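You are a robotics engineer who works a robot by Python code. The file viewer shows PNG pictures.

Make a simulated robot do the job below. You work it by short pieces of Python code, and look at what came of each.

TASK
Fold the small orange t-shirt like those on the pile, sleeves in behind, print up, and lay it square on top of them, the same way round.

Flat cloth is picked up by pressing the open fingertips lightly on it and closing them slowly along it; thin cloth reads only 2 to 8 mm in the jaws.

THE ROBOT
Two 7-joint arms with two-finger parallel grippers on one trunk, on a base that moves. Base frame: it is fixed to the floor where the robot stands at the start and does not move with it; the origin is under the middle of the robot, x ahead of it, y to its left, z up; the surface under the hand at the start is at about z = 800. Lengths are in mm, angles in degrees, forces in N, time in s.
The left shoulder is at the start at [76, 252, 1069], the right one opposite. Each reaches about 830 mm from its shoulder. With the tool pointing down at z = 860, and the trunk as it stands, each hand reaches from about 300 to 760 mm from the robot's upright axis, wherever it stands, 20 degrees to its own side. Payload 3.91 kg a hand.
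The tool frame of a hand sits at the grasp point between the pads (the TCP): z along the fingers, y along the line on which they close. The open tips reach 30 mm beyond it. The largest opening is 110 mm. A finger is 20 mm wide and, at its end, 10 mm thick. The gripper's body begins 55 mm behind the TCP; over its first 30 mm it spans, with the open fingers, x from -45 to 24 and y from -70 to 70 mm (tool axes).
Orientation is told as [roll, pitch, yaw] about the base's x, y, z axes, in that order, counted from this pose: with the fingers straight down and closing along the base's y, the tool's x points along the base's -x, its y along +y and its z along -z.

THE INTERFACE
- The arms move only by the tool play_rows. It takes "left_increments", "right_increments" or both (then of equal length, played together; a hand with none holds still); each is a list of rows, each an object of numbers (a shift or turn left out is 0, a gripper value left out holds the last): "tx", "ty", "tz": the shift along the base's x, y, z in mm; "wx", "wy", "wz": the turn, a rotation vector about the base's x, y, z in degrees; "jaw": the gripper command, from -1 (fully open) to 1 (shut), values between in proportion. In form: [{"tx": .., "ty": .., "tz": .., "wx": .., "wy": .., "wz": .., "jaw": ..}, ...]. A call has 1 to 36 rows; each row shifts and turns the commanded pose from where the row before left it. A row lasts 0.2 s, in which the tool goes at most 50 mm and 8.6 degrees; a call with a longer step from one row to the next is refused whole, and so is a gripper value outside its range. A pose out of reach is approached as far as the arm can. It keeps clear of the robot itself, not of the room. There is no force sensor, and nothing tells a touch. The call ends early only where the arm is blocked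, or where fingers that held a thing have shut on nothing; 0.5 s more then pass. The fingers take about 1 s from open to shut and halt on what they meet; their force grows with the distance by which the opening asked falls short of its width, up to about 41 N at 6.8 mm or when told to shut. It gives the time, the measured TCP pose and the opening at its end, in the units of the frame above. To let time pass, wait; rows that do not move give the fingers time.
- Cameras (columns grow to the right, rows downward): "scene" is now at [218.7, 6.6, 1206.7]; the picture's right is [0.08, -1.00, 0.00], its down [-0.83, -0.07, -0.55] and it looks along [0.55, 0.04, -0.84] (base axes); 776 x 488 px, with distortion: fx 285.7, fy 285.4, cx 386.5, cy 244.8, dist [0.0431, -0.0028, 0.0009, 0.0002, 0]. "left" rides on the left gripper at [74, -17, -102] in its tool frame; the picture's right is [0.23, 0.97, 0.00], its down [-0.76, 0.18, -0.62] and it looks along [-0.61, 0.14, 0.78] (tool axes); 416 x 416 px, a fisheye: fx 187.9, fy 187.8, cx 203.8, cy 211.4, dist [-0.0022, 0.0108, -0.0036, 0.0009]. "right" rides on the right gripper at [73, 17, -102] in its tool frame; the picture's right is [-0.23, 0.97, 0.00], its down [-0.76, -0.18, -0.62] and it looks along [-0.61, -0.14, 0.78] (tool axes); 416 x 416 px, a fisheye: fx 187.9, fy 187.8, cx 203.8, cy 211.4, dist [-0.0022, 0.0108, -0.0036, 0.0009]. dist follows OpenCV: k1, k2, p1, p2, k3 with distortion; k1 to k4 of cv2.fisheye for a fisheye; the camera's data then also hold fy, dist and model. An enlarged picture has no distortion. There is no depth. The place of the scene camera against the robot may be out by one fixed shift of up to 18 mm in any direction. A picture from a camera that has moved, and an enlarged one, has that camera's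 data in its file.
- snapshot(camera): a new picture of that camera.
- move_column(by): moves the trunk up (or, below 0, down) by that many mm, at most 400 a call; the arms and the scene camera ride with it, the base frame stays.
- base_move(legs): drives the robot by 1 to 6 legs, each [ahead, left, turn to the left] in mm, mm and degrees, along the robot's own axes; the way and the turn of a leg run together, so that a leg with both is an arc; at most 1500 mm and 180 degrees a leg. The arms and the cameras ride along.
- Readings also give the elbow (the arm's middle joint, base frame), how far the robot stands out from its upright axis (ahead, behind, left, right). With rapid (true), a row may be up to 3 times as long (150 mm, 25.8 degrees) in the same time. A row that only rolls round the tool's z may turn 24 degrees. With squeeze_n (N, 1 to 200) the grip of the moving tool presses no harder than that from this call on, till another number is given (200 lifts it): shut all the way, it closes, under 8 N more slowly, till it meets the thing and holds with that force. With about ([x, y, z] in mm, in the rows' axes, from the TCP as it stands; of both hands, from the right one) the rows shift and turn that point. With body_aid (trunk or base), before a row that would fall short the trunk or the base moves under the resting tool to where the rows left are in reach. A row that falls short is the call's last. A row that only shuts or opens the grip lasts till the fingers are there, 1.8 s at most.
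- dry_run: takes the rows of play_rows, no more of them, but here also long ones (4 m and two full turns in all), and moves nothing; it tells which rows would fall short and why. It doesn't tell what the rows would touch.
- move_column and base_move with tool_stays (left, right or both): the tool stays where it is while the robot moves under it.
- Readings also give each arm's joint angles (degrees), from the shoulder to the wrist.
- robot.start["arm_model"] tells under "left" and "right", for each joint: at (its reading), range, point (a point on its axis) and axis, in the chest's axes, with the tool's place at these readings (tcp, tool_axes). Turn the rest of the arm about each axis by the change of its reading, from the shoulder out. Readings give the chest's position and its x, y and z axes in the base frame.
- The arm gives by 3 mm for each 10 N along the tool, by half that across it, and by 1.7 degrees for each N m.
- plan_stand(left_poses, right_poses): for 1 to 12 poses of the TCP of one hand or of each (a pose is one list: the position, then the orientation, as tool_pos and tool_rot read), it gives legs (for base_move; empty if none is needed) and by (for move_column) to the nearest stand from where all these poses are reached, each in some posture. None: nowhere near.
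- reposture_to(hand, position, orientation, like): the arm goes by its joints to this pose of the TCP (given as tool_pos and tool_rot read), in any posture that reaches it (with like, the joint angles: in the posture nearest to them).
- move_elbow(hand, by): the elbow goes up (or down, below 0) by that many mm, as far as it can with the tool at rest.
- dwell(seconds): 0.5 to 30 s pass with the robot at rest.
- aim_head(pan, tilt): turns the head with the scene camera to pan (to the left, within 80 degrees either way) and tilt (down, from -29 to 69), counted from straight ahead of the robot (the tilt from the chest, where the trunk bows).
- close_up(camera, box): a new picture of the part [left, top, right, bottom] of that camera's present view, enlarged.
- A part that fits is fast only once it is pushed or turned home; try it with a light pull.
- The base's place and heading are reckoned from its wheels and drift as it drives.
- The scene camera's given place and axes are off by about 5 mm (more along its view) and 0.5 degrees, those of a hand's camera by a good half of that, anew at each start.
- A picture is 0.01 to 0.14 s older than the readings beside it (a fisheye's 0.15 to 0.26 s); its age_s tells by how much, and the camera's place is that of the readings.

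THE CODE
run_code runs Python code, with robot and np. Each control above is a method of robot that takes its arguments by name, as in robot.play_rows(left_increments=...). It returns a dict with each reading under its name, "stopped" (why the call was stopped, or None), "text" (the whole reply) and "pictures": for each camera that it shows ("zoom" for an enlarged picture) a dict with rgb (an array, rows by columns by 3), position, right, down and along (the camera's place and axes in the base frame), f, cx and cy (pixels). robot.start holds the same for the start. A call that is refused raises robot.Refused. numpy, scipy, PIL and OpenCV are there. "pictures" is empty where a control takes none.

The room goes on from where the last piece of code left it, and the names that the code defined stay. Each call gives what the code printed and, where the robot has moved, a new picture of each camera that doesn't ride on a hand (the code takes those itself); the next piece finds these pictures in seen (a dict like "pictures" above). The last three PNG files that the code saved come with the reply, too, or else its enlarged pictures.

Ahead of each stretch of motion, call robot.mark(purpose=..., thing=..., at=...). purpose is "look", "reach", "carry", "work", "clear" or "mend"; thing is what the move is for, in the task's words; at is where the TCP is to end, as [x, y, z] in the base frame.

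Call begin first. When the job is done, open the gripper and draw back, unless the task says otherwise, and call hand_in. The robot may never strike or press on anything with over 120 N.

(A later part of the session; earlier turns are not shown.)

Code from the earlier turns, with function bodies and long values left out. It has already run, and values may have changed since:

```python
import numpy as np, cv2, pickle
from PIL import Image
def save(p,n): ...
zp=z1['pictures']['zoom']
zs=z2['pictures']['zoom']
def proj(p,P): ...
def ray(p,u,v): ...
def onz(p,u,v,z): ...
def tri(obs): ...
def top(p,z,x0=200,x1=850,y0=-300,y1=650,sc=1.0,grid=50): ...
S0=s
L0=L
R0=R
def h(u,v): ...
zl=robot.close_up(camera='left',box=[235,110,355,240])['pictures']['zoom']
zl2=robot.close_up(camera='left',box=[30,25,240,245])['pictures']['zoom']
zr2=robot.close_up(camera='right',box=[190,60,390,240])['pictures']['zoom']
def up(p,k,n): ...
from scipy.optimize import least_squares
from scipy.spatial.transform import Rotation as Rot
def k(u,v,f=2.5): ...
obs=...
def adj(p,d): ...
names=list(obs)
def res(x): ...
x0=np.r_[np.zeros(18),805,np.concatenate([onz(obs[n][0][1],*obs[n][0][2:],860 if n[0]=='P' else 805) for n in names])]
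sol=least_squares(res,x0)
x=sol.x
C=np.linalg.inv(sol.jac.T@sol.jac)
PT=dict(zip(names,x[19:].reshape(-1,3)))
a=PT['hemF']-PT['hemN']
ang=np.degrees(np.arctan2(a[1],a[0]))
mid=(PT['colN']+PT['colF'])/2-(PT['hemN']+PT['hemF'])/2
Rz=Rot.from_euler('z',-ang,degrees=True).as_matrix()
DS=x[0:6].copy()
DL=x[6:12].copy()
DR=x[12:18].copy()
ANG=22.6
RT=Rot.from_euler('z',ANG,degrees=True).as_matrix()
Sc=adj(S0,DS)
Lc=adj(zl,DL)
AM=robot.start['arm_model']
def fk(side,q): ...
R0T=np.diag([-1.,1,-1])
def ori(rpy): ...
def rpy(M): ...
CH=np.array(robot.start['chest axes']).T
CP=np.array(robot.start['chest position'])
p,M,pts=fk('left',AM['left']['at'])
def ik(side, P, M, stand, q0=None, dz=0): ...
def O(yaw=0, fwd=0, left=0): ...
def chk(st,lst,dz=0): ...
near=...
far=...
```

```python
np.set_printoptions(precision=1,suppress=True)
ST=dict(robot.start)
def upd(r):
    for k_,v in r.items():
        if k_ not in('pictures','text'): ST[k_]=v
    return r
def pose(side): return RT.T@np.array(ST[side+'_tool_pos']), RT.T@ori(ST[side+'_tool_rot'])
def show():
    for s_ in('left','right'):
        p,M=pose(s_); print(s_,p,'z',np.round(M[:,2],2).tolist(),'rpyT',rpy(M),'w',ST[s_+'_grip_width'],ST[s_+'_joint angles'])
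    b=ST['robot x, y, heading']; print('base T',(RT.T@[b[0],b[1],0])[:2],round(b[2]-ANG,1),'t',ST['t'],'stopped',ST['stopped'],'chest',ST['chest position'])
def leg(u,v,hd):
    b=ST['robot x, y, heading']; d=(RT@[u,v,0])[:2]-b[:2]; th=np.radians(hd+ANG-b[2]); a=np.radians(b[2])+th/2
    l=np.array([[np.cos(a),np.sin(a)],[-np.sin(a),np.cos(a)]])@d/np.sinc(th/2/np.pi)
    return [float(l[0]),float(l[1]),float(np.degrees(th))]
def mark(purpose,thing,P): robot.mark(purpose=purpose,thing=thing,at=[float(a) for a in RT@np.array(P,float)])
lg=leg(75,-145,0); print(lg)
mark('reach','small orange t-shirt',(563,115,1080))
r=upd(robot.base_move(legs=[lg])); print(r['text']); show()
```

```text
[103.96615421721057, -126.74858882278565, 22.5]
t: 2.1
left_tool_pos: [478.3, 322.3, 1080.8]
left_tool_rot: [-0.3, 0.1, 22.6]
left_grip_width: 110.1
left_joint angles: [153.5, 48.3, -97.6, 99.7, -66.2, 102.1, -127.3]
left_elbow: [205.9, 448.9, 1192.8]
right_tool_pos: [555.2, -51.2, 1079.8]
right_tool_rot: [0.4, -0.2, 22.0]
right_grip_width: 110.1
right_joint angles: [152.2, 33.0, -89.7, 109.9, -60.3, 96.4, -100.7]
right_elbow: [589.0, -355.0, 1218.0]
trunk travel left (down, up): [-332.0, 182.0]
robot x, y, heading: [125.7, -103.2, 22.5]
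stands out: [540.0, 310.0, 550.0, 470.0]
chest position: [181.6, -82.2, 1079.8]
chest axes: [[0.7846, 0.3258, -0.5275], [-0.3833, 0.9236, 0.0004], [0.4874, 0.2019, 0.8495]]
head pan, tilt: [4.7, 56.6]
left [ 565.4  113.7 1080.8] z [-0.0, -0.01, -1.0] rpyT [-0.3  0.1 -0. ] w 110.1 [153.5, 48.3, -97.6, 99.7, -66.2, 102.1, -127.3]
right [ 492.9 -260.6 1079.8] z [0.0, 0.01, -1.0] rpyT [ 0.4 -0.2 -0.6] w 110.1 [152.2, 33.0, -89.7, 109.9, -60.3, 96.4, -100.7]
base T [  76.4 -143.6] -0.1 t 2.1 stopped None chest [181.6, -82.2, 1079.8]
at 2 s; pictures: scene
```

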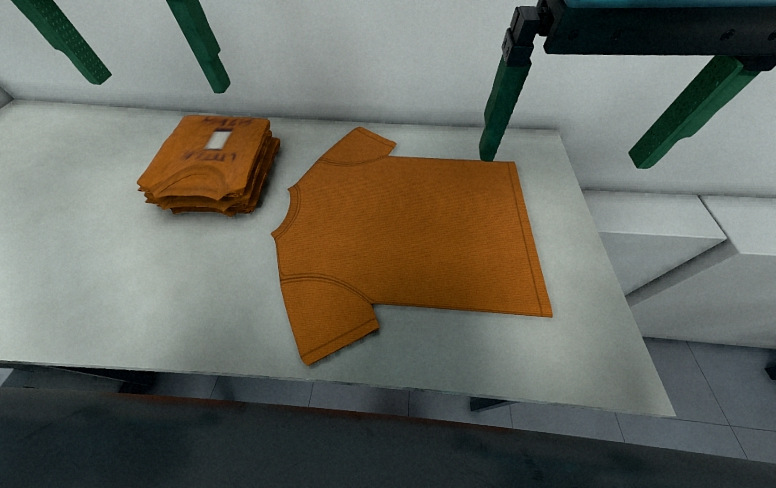

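```python
def camT(p,d=None):
    # camera in table frame; d = offset (pos, rot) in camera's own mount axes
    q=dict(p); A=np.array([p['right'],p['down'],p['along']]).T; pos=np.array(p['position'],float)
    if d is not None:
        pos=pos+A@d[:3]; A=A@Rot.from_rotvec(np.radians(d[3:])).as_matrix()
    A=RT.T@A; q['position']=RT.T@pos; q['right'],q['down'],q['along']=A.T
    return q
def own(p,d):
    A=np.array([p['right'],p['down'],p['along']]).T; return np.r_[A.T@d[:3],A.T@d[3:]]
CAL={'scene':own(S0,DS),'left':own(L0,DL),'right':own(R0,DR)}
def snap(c): return robot.snapshot(camera=c)['pictures'][c]
def zoom(c,box): return robot.close_up(camera=c,box=box)['pictures']['zoom']
S1=snap('scene');L1=snap('left');R1=snap('right')
kw=dict(x0=300,x1=920,y0=-480,y1=350,sc=1.4)
for n,p,c in [('t1',S1,'scene'),('t2',L1,'left'),('t3',R1,'right')]:
    Image.fromarray(top(camT(p,CAL[c]),814,**kw)).save(n+'.png')
```

```text
at 2 s; pictures: t1.png, t2.png, t3.png
```

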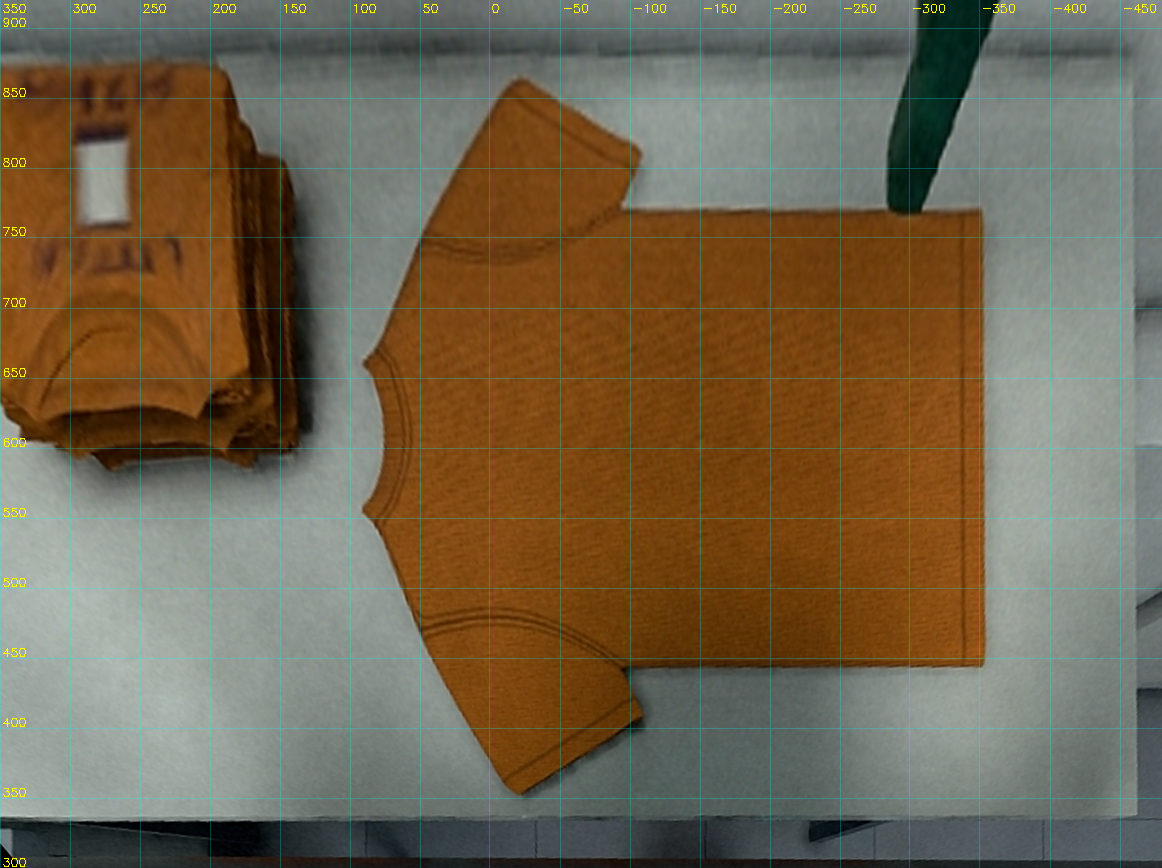

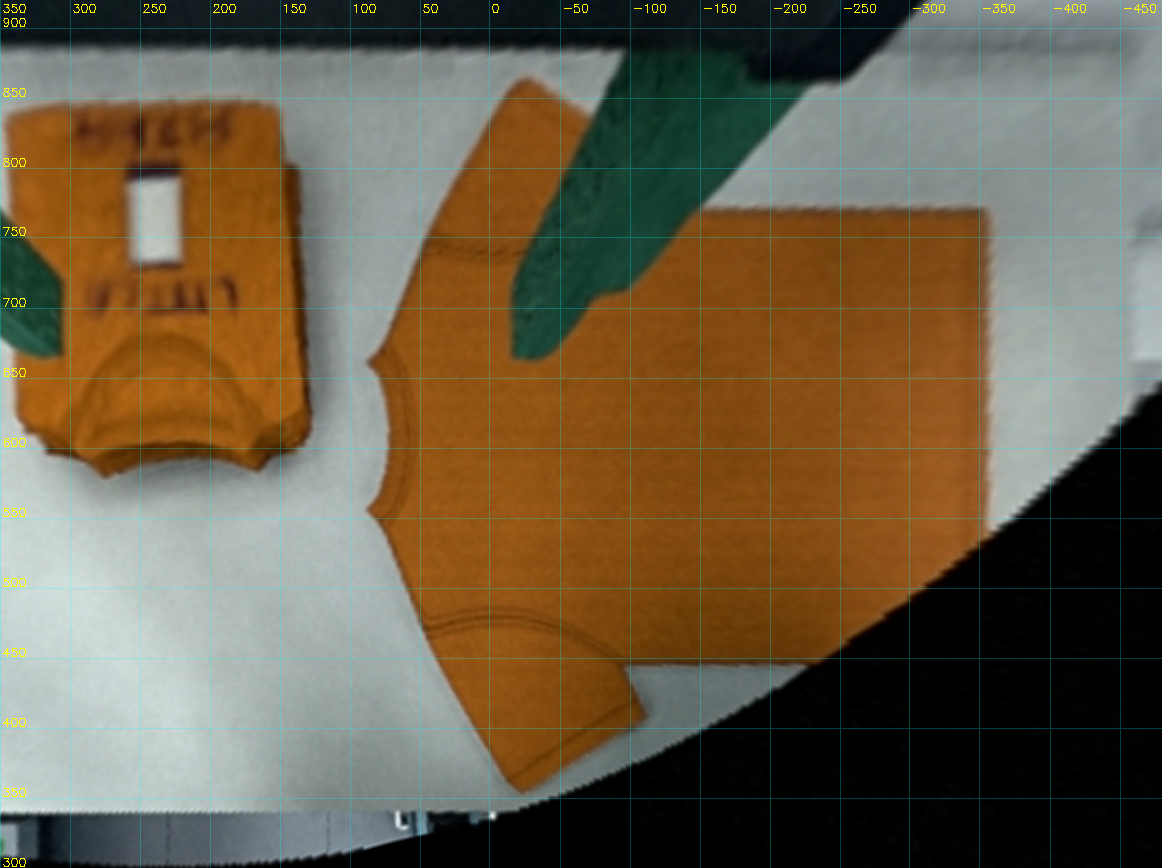

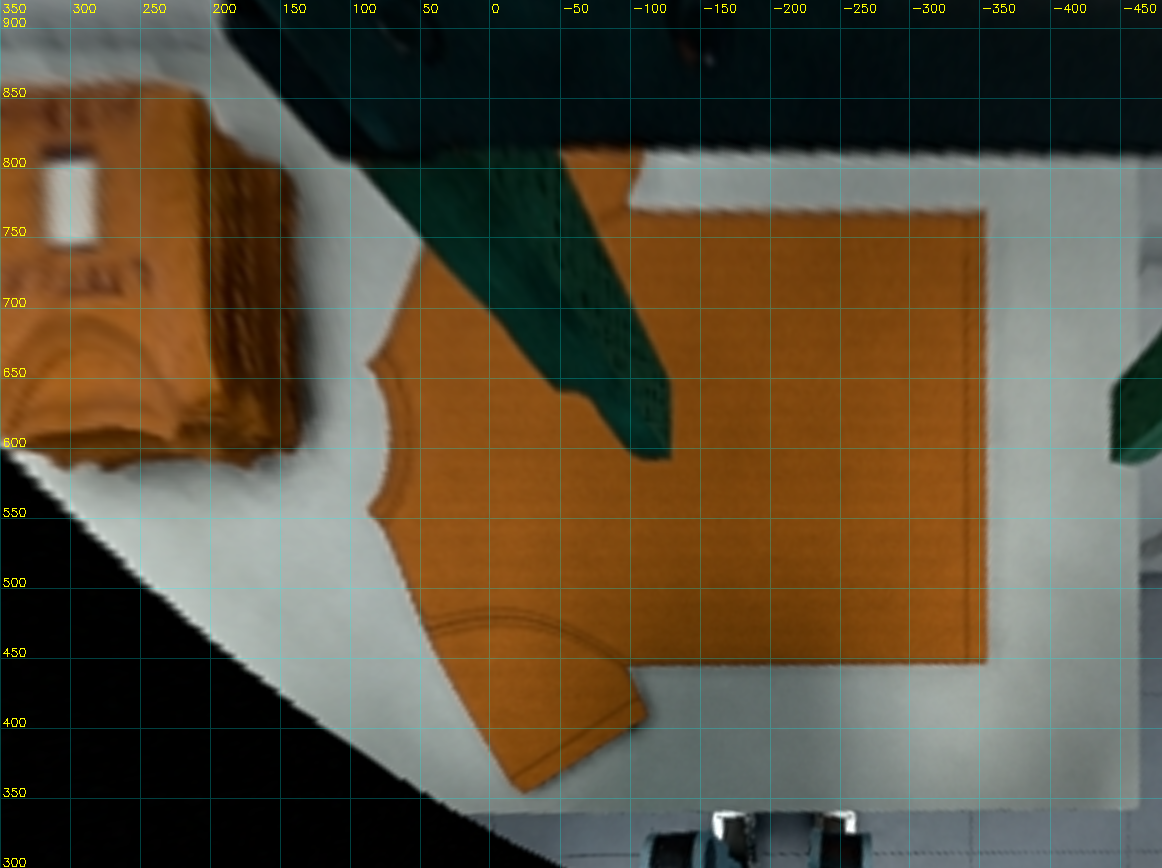

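```python
from scipy.spatial.transform import Slerp
from scipy.interpolate import PchipInterpolator
CMD={s_:list(pose(s_)) for s_ in('left','right')}
def sync(*sides):
    for s_ in sides or ('left','right'): CMD[s_]=list(pose(s_))
def J(w): return float(np.clip(1-2*w/110,-1,1))
def ease(n,a=0.25):
    t=(np.arange(n)+.5)/n; v=np.minimum(1,np.minimum(t,1-t)/a+0.08) if a>0 else np.ones(n); return np.cumsum(v)/v.sum()
def path(side,wps,n,a=0.25,ts=None):
    # wps: list of (P,M,width or None) -> n poses
    Ps=[CMD[side][0]]+[np.array(w[0],float) for w in wps]; Ms=[CMD[side][1]]+[w[1] for w in wps]
    if ts is None:
        d=np.r_[0,np.cumsum([max(np.linalg.norm(Ps[i+1]-Ps[i]),1e-3) for i in range(len(wps))])]; ts_=d/d[-1]
    else: ts_=np.r_[0,ts]
    s_=np.clip(ease(n,a),0,1); P=PchipInterpolator(ts_,np.array(Ps))(s_); M=Slerp(ts_,Rot.from_matrix(np.array(Ms)))(s_).as_matrix()
    W=[wps[min(np.searchsorted(ts_[1:],t-1e-9),len(wps)-1)][2] for t in s_]
    return [(P[i],M[i],W[i]) for i in range(n)]
def rows(side,poses):
    p,M=CMD[side]; out=[]
    for P,Mm,w in poses:
        d=RT@(np.array(P)-p); wv=RT@np.degrees(Rot.from_matrix(Mm@M.T).as_rotvec())
        r_=dict(tx=d[0],ty=d[1],tz=d[2],wx=wv[0],wy=wv[1],wz=wv[2])
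        if w is not None: r_['jaw']=J(w)
        out.append({a:float(b) for a,b in r_.items()}); p,M=np.array(P,float),Mm
    return out
def play(left=None,right=None,dry=False,**kw):
    a={}
    if left: a['left_increments']=rows('left',left)
    if right: a['right_increments']=rows('right',right)
    if dry:
        for k_,v in a.items(): print(k_,len(v),'max step',round(max(np.linalg.norm([q['tx'],q['ty'],q['tz']]) for q in v),1),round(max(np.linalg.norm([q['wx'],q['wy'],q['wz']]) for q in v),1))
        r=robot.dry_run(**a); print(r['text']); return r
    r=upd(robot.play_rows(**a,**kw))
    for s_,ps in(('left',left),('right',right)):
        if ps: CMD[s_]=[np.array(ps[-1][0],float),ps[-1][1]]
    if r['stopped']: print('STOPPED',r['text'])
    return r
def err():
    for s_ in('left','right'): print(s_,'meas-cmd',pose(s_)[0]-CMD[s_][0],np.degrees(Rot.from_matrix(pose(s_)[1]@CMD[s_][1].T).as_rotvec()),'w',ST[s_+'_grip_width'])
pl=path('left',[((386,-30,872),O(90),36)],16); pr=path('right',[((466,-336,872),O(-90),34)],16)
r=play(pl,pr,dry=True)
```

```text
left_increments 16 max step 24.6 7.1
right_increments 16 max step 17.6 7.1
every row is in reach
at 2 s; pictures: scene
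```

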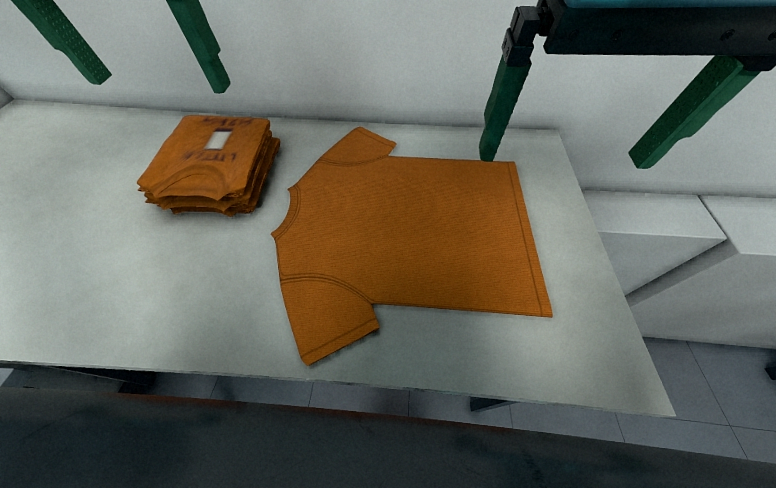

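```python
mark('reach','near sleeve and hem corner of the t-shirt',(386,-30,872))
r=play(pl,pr); show(); err()
L2=snap('left');R2=snap('right');S2=snap('scene')
def pair(a,b,n='hands.png',k_=2): Image.fromarray(np.hstack([a['rgb'],b['rgb']])).resize((832*k_,416*k_),Image.BICUBIC).save(n)
pair(L2,R2)
Image.fromarray(np.hstack([top(camT(L2,CAL['left']),814,x0=320,x1=560,y0=-150,y1=100,sc=3,grid=20),top(camT(R2,CAL['right']),814,x0=360,x1=600,y0=-470,y1=-220,sc=3,grid=20)])).save('t1.png')
```

```text
left [385.4 -30.1 872.2] z [0.0, 0.01, -1.0] rpyT [-0.1 -0.3 90.1] w 35.8 [145.4, 30.3, -113.8, 141.3, -85.5, 67.7, 15.9]
right [ 465.9 -335.6  872. ] z [-0.0, 0.0, -1.0] rpyT [ -0.1   0.1 -89.8] w 34.2 [142.7, 47.0, -114.9, 131.3, -85.2, 73.7, -9.7]
base T [  76.6 -143.8] 0.0 t 5.9 stopped None chest [181.6, -82.0, 1079.9]
left meas-cmd [-0.6 -0.1  0.2] [ 0.3 -0.1  0.1] w 35.8
right meas-cmd [-0.1  0.4  0. ] [0.1 0.1 0.2] w 34.2
at 6 s; pictures: scene, hands.png, t1.png
```

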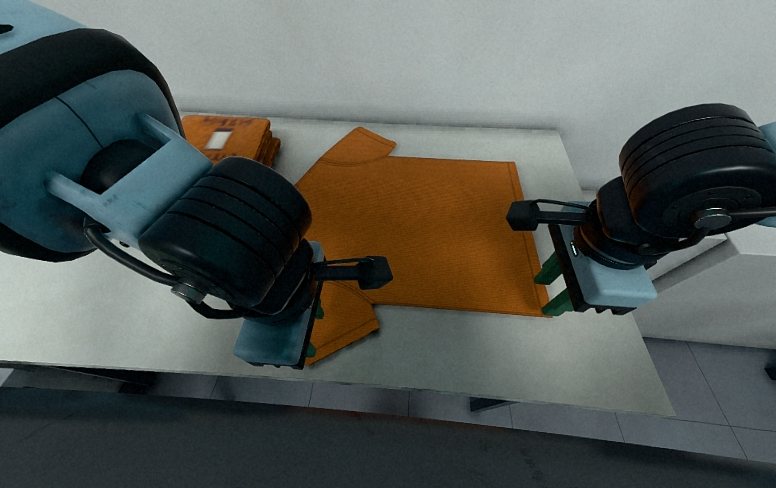

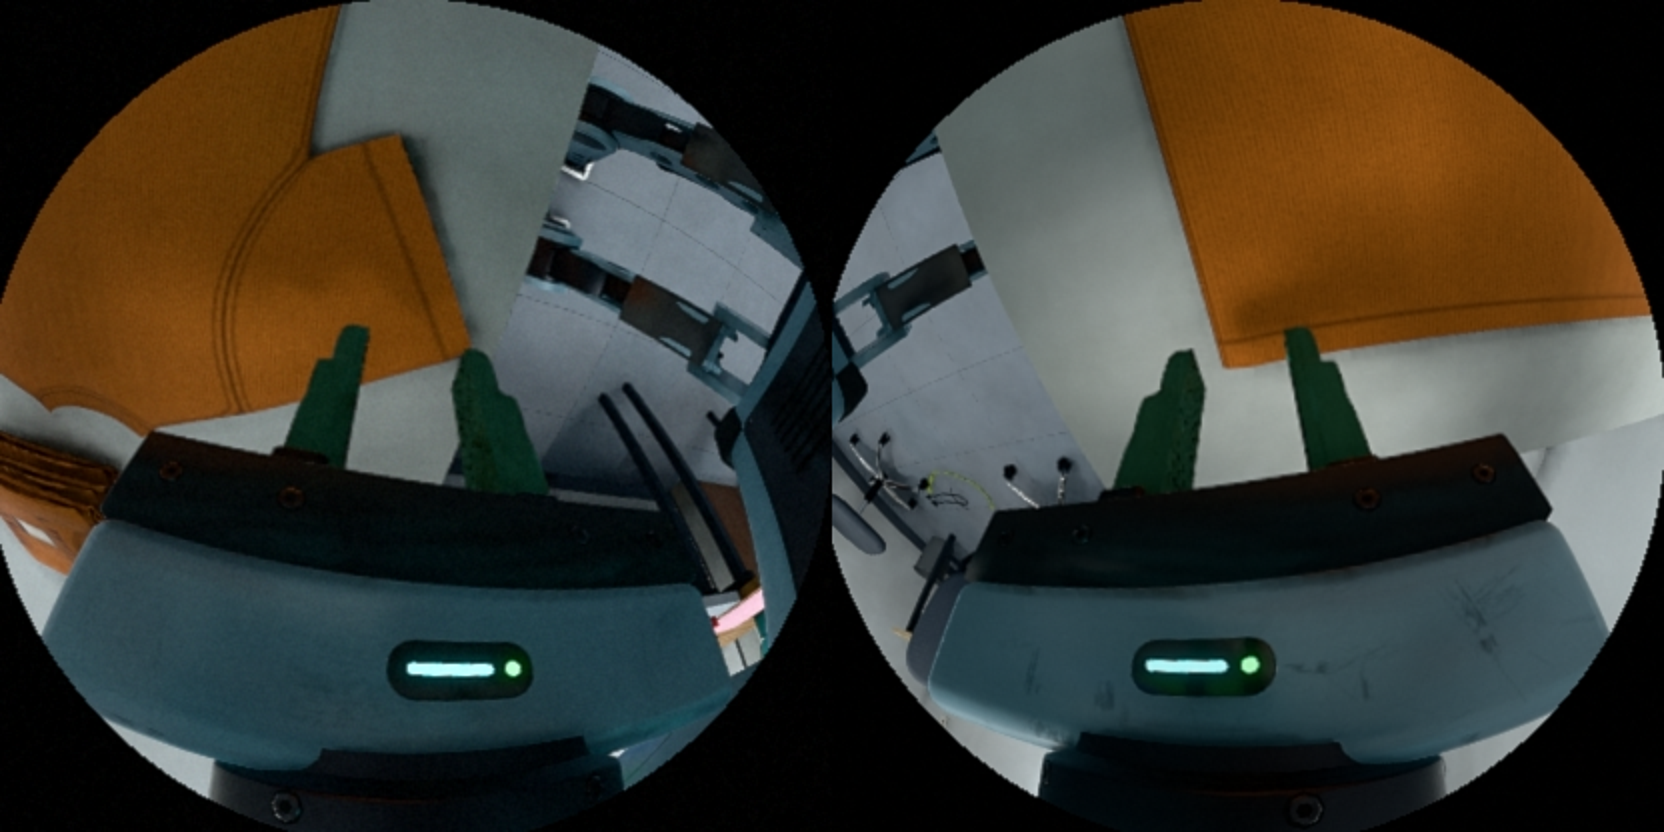

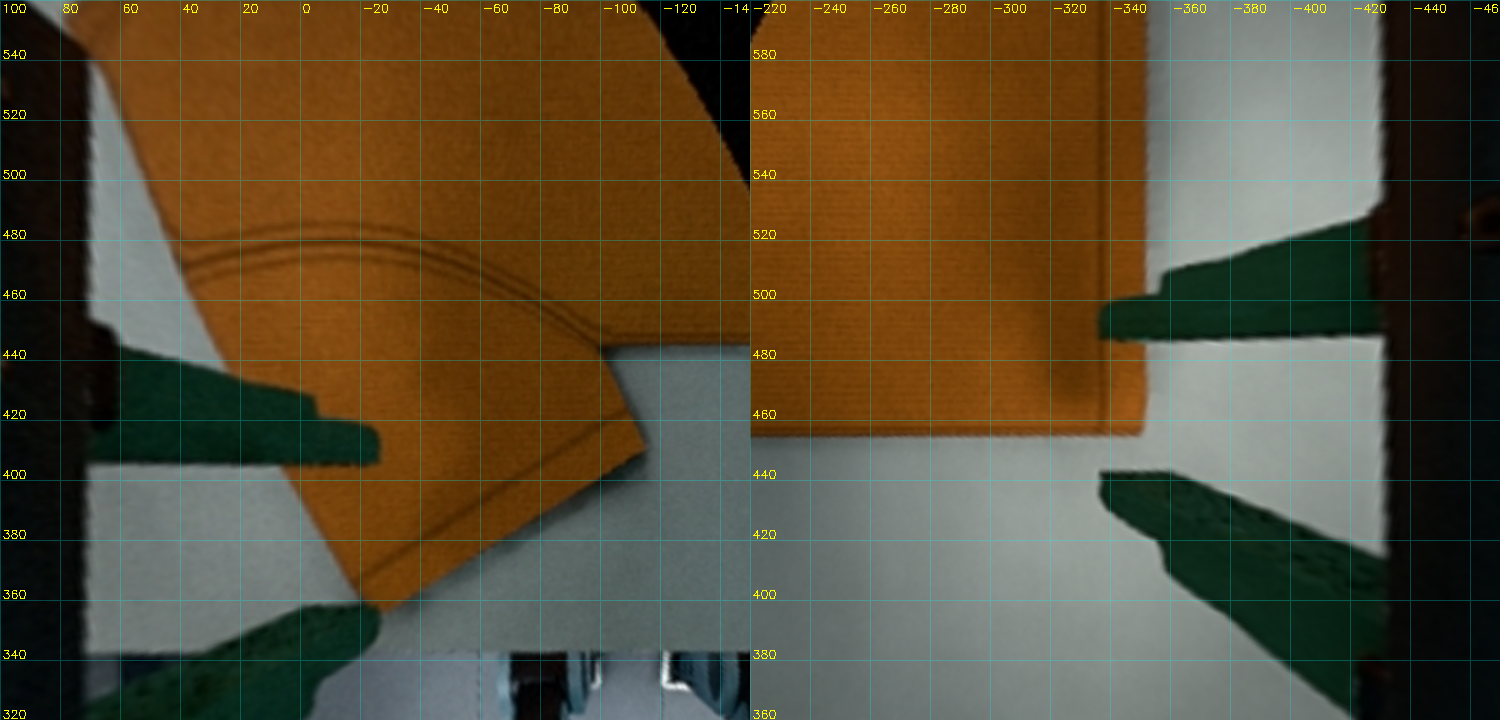

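```python
mark('reach','near sleeve and hem corner of the t-shirt',(387,-33,842))
pl=path('left',[((387,-33,848),O(90),None)],4); pr=path('right',[((474,-335,848),O(-90),None)],4)
play(pl,pr); err()
def touch(sides,zmin,step=2,thr=0.9,base=None):
    base=base or {s_:pose(s_)[0][2]-CMD[s_][0][2] for s_ in sides}; act=list(sides)
    while act:
        a={s_:[(CMD[s_][0]-[0,0,step],CMD[s_][1],None)] for s_ in act}
        play(**a)
        for s_ in list(act):
            e=pose(s_)[0][2]-CMD[s_][0][2]-base[s_]
            print(s_,'cmd z',round(CMD[s_][0][2],1),'meas',round(pose(s_)[0][2],1),'lag',round(e,1))
            if e>thr or CMD[s_][0][2]-step<zmin-1e-6: act.remove(s_)
touch(['left','right'],838)
err()
L3=snap('left');R3=snap('right');pair(L3,R3)
```

```text
left meas-cmd [-0.2 -0.1 -0.2] [0.3 0.  0.1] w 35.8
right meas-cmd [0.4 0.3 0.1] [0.1 0.1 0.3] w 34.2
left cmd z 846.0 meas 846.2 lag 0.4
right cmd z 846.0 meas 846.0 lag -0.1
left cmd z 844.0 meas 844.0 lag 0.2
right cmd z 844.0 meas 843.9 lag -0.2
left cmd z 842.0 meas 842.0 lag 0.2
right cmd z 842.0 meas 842.2 lag 0.1
left cmd z 840.0 meas 840.0 lag 0.2
right cmd z 840.0 meas 840.1 lag 0.0
left cmd z 838.0 meas 837.9 lag 0.1
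right cmd z 838.0 meas 838.2 lag 0.1
left meas-cmd [-0.1 -0.6 -0.1] [ 0.3 -0.1  0.1] w 35.8
right meas-cmd [0.1 0.2 0.2] [0.1 0.1 0.2] w 34.2
at 10 s; pictures: scene, hands.png
```

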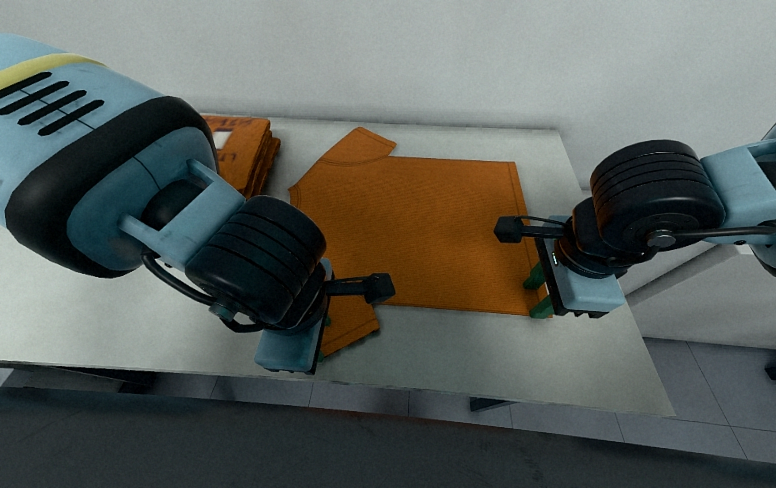

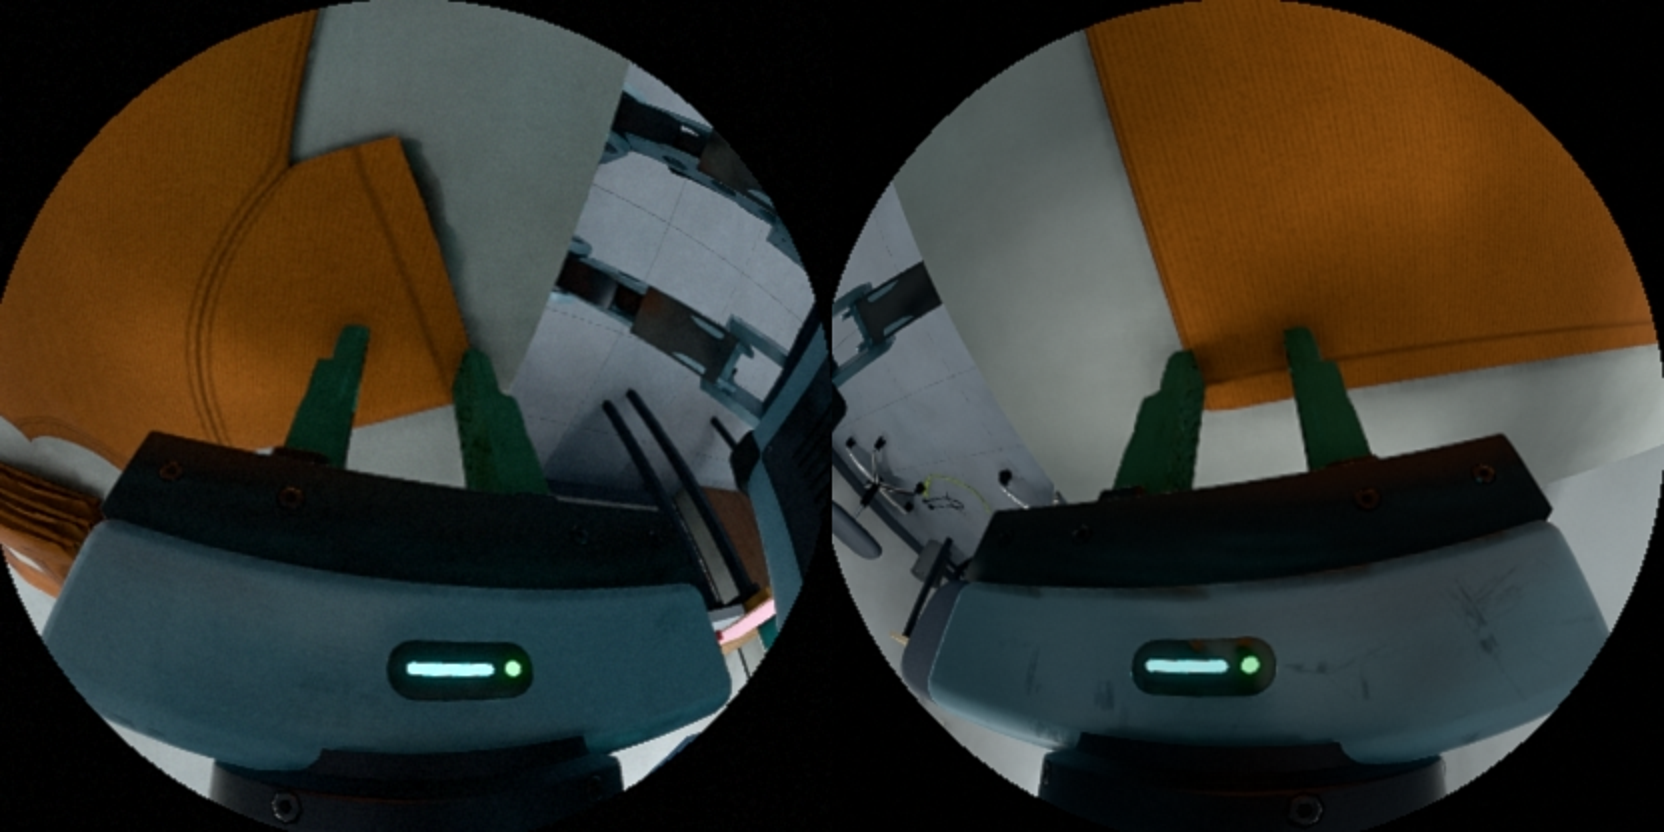

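```python
def zscan(a,b,box,zs_,sc=2):
    out=[]
    for z in zs_:
        A=top(a,z,*box,sc=sc,grid=0).astype(np.float32);B=top(b,z,*box,sc=sc,grid=0).astype(np.float32)
        def f(I):
            g=np.log(I[...,0]+10)+np.log(I[...,1]+10); return cv2.GaussianBlur(g,(0,0),1.5)-cv2.GaussianBlur(g,(0,0),6)
        A=f(A);B=f(B); out.append((A*B).sum()/np.sqrt((A*A).sum()*(B*B).sum()))
    out=np.array(out); return zs_[out.argmax()],round(float(out.max()),2)
zz=np.arange(790,825,0.5)
a,b=camT(L2,CAL['left']),camT(L3,CAL['left'])
print(zscan(a,b,(440,500,-90,20),zz),zscan(a,b,(380,460,-125,-60),zz),zscan(a,b,(450,500,-30,25),zz),zscan(a,b,(330,355,-170,-80),zz))
a,b=camT(R2,CAL['right']),camT(R3,CAL['right'])
print(zscan(a,b,(430,480,-310,-220),zz),zscan(a,b,(520,620,-375,-320),zz))
up(zoom('left',[150,140,270,230]),2,'a.png');up(zoom('right',[140,140,260,230]),2,'b.png');save(zoom('scene',[500,260,590,330]),'c.png')
```

```text
(np.float64(798.0), 0.92) (np.float64(798.5), 0.91) (np.float64(798.5), 0.96) (np.float64(790.0), 0.53)
(np.float64(797.5), 0.97) (np.float64(805.0), 0.73)
at 10 s; pictures: a.png, b.png, c.png
```

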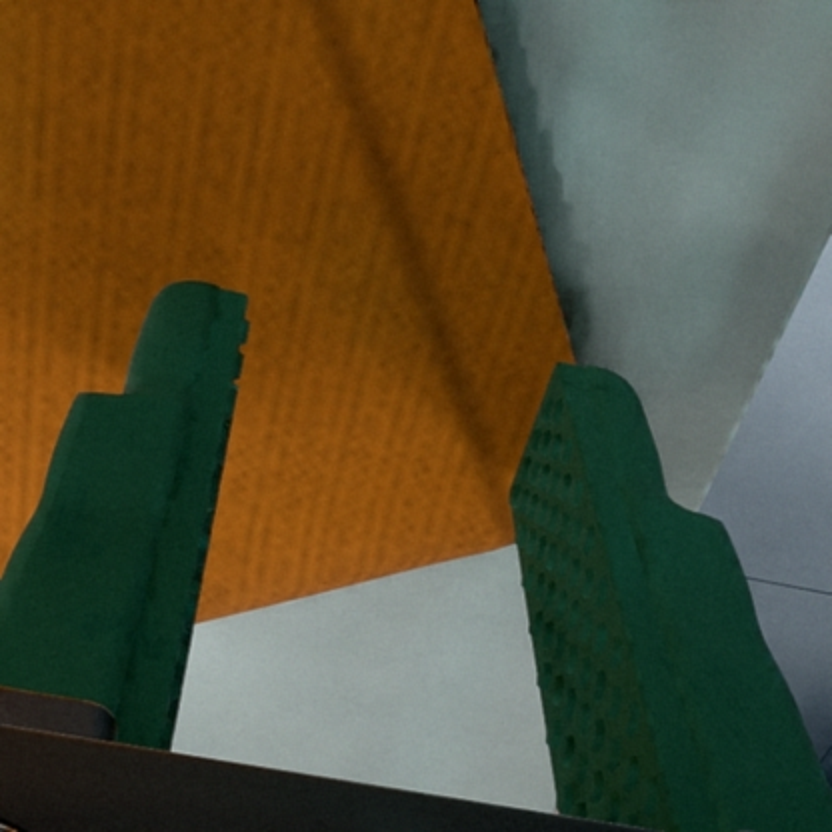

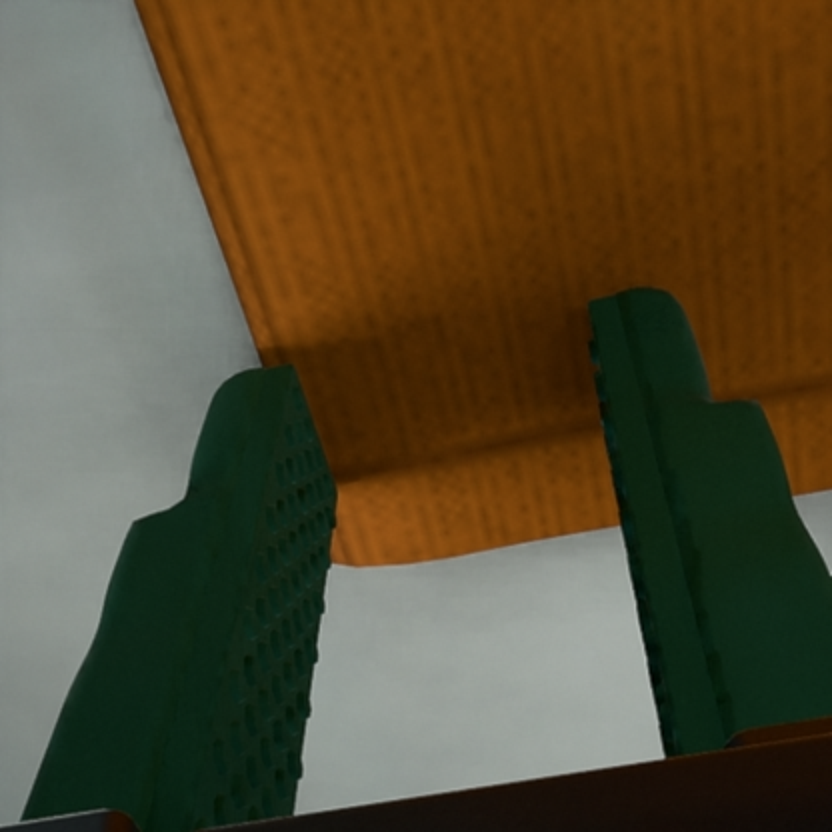

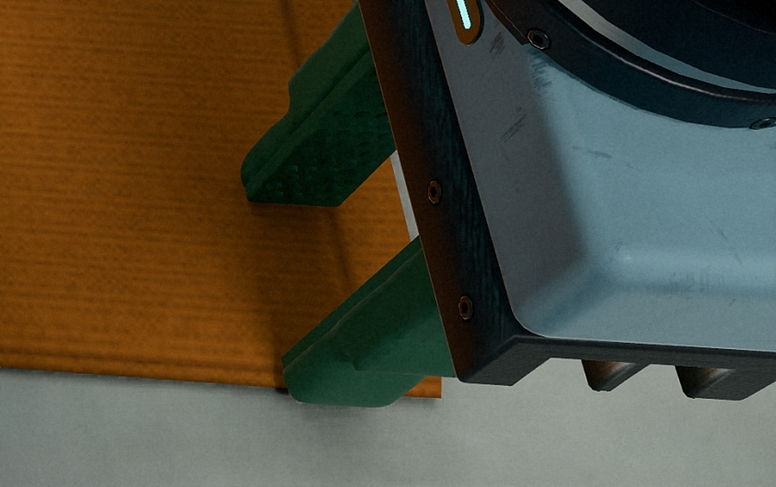

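```python
def topg(p,z,box,sc=3):
    I=top(p,z,*box,sc=sc,grid=0).astype(np.float32); g=np.log(I[...,0]+10)+np.log(I[...,1]+10)
    return cv2.GaussianBlur(g,(0,0),1.5)-cv2.GaussianBlur(g,(0,0),8)
def ncc(A,B): return (A*B).sum()/np.sqrt((A*A).sum()*(B*B).sum())
from scipy.optimize import minimize
def sh(p,d):
    q=dict(p); q['position']=p['position']+np.array(d); return q
# height from two far-apart views of the same camera (1080 and 872 high), free horizontal shift
for c,A_,B_,box in [('left',L1,L2,(390,520,-125,-35)),('left',L1,L2,(440,530,-120,55))]:
    a,b=camT(A_,CAL[c]),camT(B_,CAL[c])
    for z in (795,800,805,810,815,820):
        A=topg(a,z,box); r_=minimize(lambda d:-ncc(A,topg(sh(b,[d[0],d[1],0]),z,box)),[0,2],method='Nelder-Mead',options=dict(xatol=.1,fatol=1e-4,initial_simplex=[[0,2],[3,2],[0,5]]))
        print(c,z,r_.x,round(-r_.fun,4))
# travel of the right hand with the 8 mm sideways part as the scale
a,b=camT(R2,CAL['right']),camT(R3,CAL['right'])
print(b['position']-a['position'])
for z in (798,806,814):
    bx=[(430,480,-310,-220),(530,620,-370,-325)]
    A=[topg(a,z,q) for q in bx]
    r_=minimize(lambda d:-sum(ncc(A[i],topg(sh(b,d),z,q)) for i,q in enumerate(bx)),[0,0,1],method='Nelder-Mead',options=dict(xatol=.05,fatol=1e-4,initial_simplex=[[0,0,1],[1,0,1],[0,1,1],[0,0,2]]))
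    print('R',z,r_.x,-r_.fun)
a,b=camT(L2,CAL['left']),camT(L3,CAL['left'])
for z in (798,806,814):
    bx=[(440,500,-90,20),(380,460,-125,-60)]
    A=[topg(a,z,q) for q in bx]
    r_=minimize(lambda d:-sum(ncc(A[i],topg(sh(b,d),z,q)) for i,q in enumerate(bx)),[0,0,1],method='Nelder-Mead',options=dict(xatol=.05,fatol=1e-4,initial_simplex=[[0,0,1],[1,0,1],[0,1,1],[0,0,2]]))
    print('L',z,r_.x,-r_.fun)
zs3=zoom('scene',[515,270,565,325]); up(zs3,1.6,'c.png')
zr3=zoom('right',[160,150,250,215]); up(zr3,2.5,'b.png')
```

```text
left 795 [-6.  -1.7] 0.294
left 800 [-3.8  1.3] 0.2903
left 805 [-1.8  4.1] 0.2897
left 810 [0.2 6.8] 0.2856
left 815 [ 2.9 -0.7] 0.2872
left 820 [4.6 1.7] 0.2821
left 795 [0.8 5.9] 0.0137
left 800 [-2.6  4.9] 0.1799
left 805 [1.5 0.9] 0.3002
left 810 [-1.9  3.3] 0.5466
left 815 [0.6 8.4] 0.5169
left 820 [ 3.1 12.8] 0.4028
[  8.3   0.9 -34. ]
R 798 [-0.1  0.8 -0.3] 1.8963041305541992
R 806 [-0.5  0.7  1.3] 1.9006913900375366
R 814 [-0.9  0.6  2.8] 1.9057133197784424
L 798 [-0.  -0.3  0. ] 1.812546968460083
L 806 [-0.1 -0.2  1.5] 1.815361499786377
L 814 [-0.1 -0.1  3.1] 1.8149713277816772
at 10 s; pictures: c.png, b.png
```

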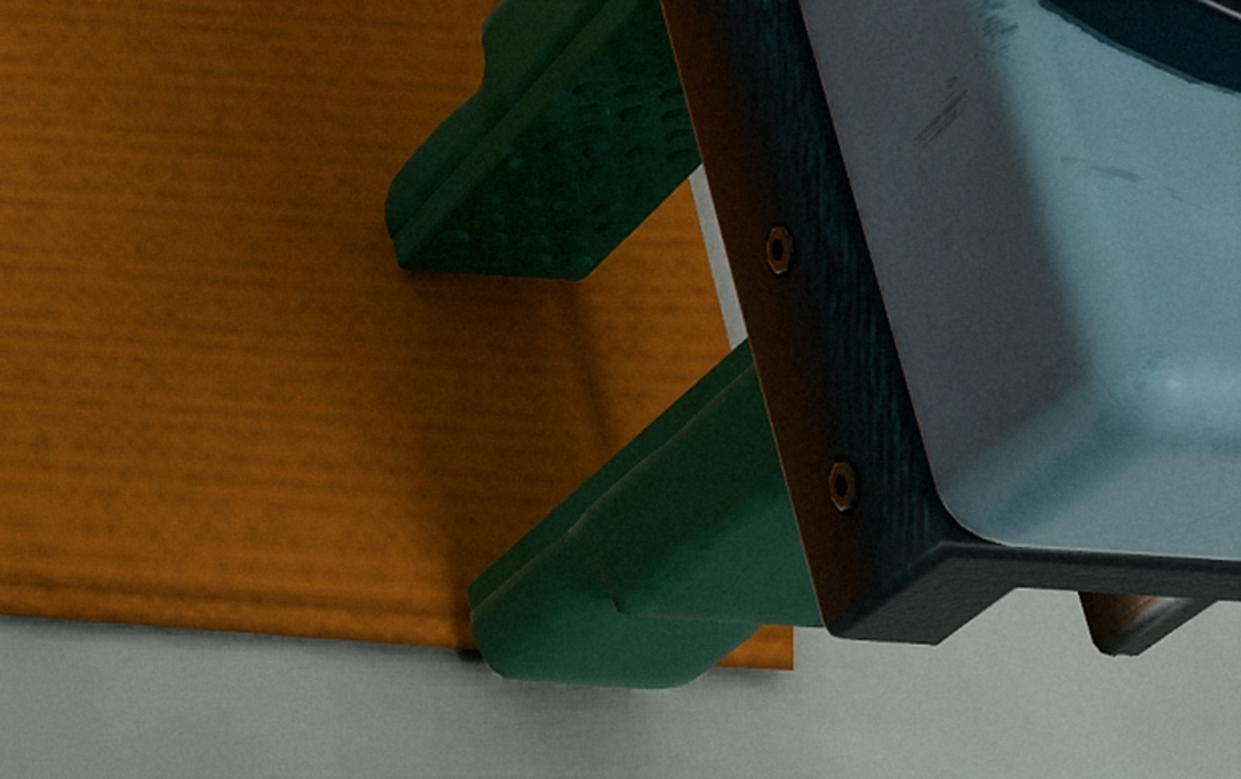

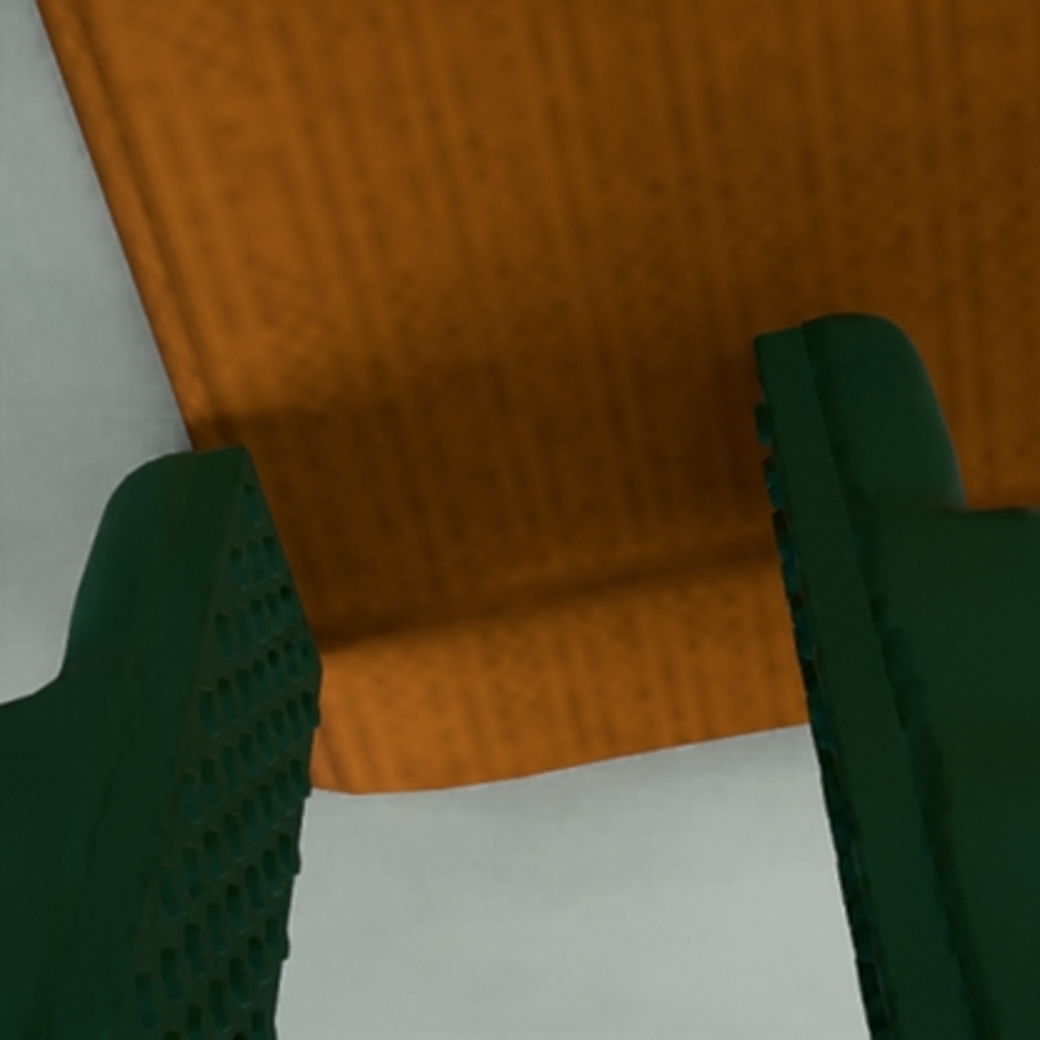

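```python
BOX={'left':[110,40,260,160],'right':[160,40,310,160]}
def flowz(c,A,B,zc=812):
    # true travel of the camera between two enlarged pictures, from the cloth's texture
    a,b=camT(A,CAL[c]),camT(B,CAL[c]); b0=dict(a); b0['rgb']=b['rgb']
    def g(I):
        I=I.astype(np.float32); I=np.log(I[...,0]+10)+np.log(I[...,1]+10); return cv2.GaussianBlur(I,(0,0),1.2)-cv2.GaussianBlur(I,(0,0),8)
    GA,GB=g(np.asarray(a['rgb'])),g(np.asarray(b['rgb']))
    I=np.asarray(a['rgb']).astype(int); m=cv2.erode(((I[...,0]>I[...,1]+10)|(I[...,2]>70)).astype(np.uint8),np.ones((31,31)))>0
    m[:15]=0;m[-15:]=0;m[:,:15]=0;m[:,-15:]=0
    vv,uu=np.nonzero(m); vv,uu=vv[::3],uu[::3]
    d=((uu-a['cx'])/a['f'])[:,None]*a['right']+((vv-a['cy'])/a['f'])[:,None]*a['down']+a['along']
    P=a['position']+d*((zc-a['position'][2])/d[:,2])[:,None]
    from scipy.ndimage import map_coordinates as mc
    def f(t):
        uv=proj(sh(b0,t),P); return -ncc(GA[vv,uu],mc(GB,[uv[:,1],uv[:,0]],order=1))
    r_=minimize(f,[0,0,-.5],method='Nelder-Mead',options=dict(xatol=.03,fatol=1e-4,initial_simplex=[[0,0,-.5],[.5,0,-.5],[0,.5,-.5],[0,0,-1.5]]))
    return r_.x,round(-r_.fun,2)
Z0={c:zoom(c,BOX[c]) for c in BOX}
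play(**{c:[(CMD[c][0]-[0,0,1.5],CMD[c][1],None)] for c in BOX}); err()
Z1={c:zoom(c,BOX[c]) for c in BOX}
for c in BOX: print(c,flowz(c,Z0[c],Z1[c]))
pair(Z1['left'],Z1['right'])
```

```text
left meas-cmd [-0.1 -0.3  0.3] [ 0.3 -0.1  0.1] w 35.8
right meas-cmd [0.3 0.  0.4] [0.1 0.  0.2] w 34.2
left (array([-0.1, -0. , -2.4]), np.float64(0.95))
right (array([-0.1, -0. , -2.2]), np.float64(0.99))
at 10 s; pictures: scene, hands.png
```

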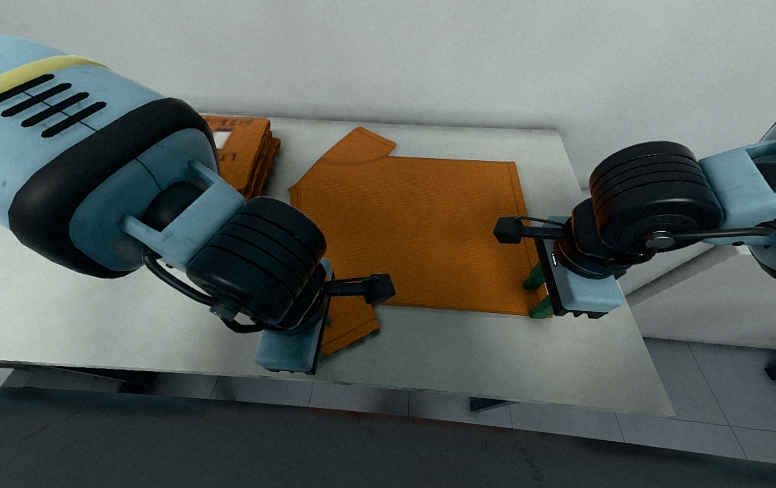

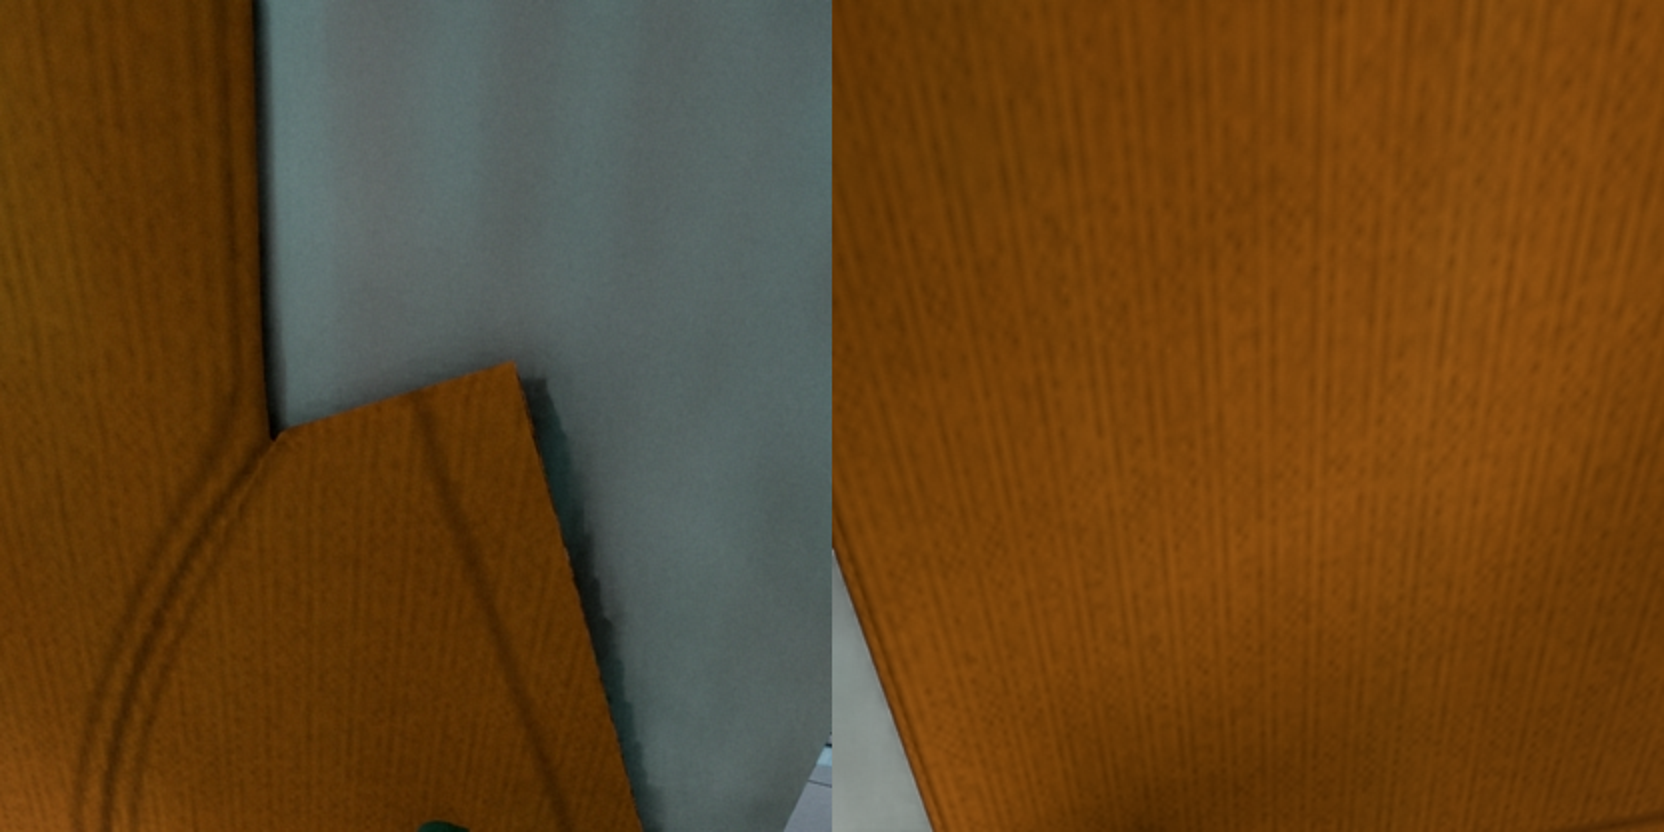

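```python
def touch(sides,zmin,step=2,thr=0.9,zc=804,box=None):
    box=box or BOX
    act=list(sides); Z={c:zoom(c,box[c]) for c in act}; base={c:pose(c)[0][2]-CMD[c][0][2] for c in act}
    while act:
        play(**{c:[(CMD[c][0]-[0,0,step],CMD[c][1],None)]*2 for c in act})
        for c in list(act):
            e=pose(c)[0][2]-CMD[c][0][2]-base[c]; Zn=zoom(c,box[c]); fl=flowz(c,Z[c],Zn,zc); Z[c]=Zn
            print(c,'cmd z',round(CMD[c][0][2],1),'meas',round(pose(c)[0][2],1),'lag',round(e,1),'seen',fl,Zn['age_s'])
            if e>thr or (fl[0][2]>-0.5*step and fl[1]>0.7) or CMD[c][0][2]-step<zmin-1e-6: act.remove(c)
touch(['left','right'],828)
err()
L3=snap('left');R3=snap('right');pair(zoom('left',[150,140,270,230]),zoom('right',[140,140,260,230]))
```

```text
left cmd z 834.5 meas 834.8 lag 0.0 seen (array([ 0.2, -0. , -0.9]), np.float64(0.96)) 0.229
right cmd z 834.5 meas 835.7 lag 0.8 seen (array([ 0.1,  0.1, -0.9]), np.float64(0.99)) 0.199
left meas-cmd [-0.5 -0.4  0.3] [0.3 0.  0.1] w 35.8
right meas-cmd [0.3 0.1 1.2] [ 0.1 -0.1  0.2] w 34.2
at 11 s; pictures: scene, hands.png
```

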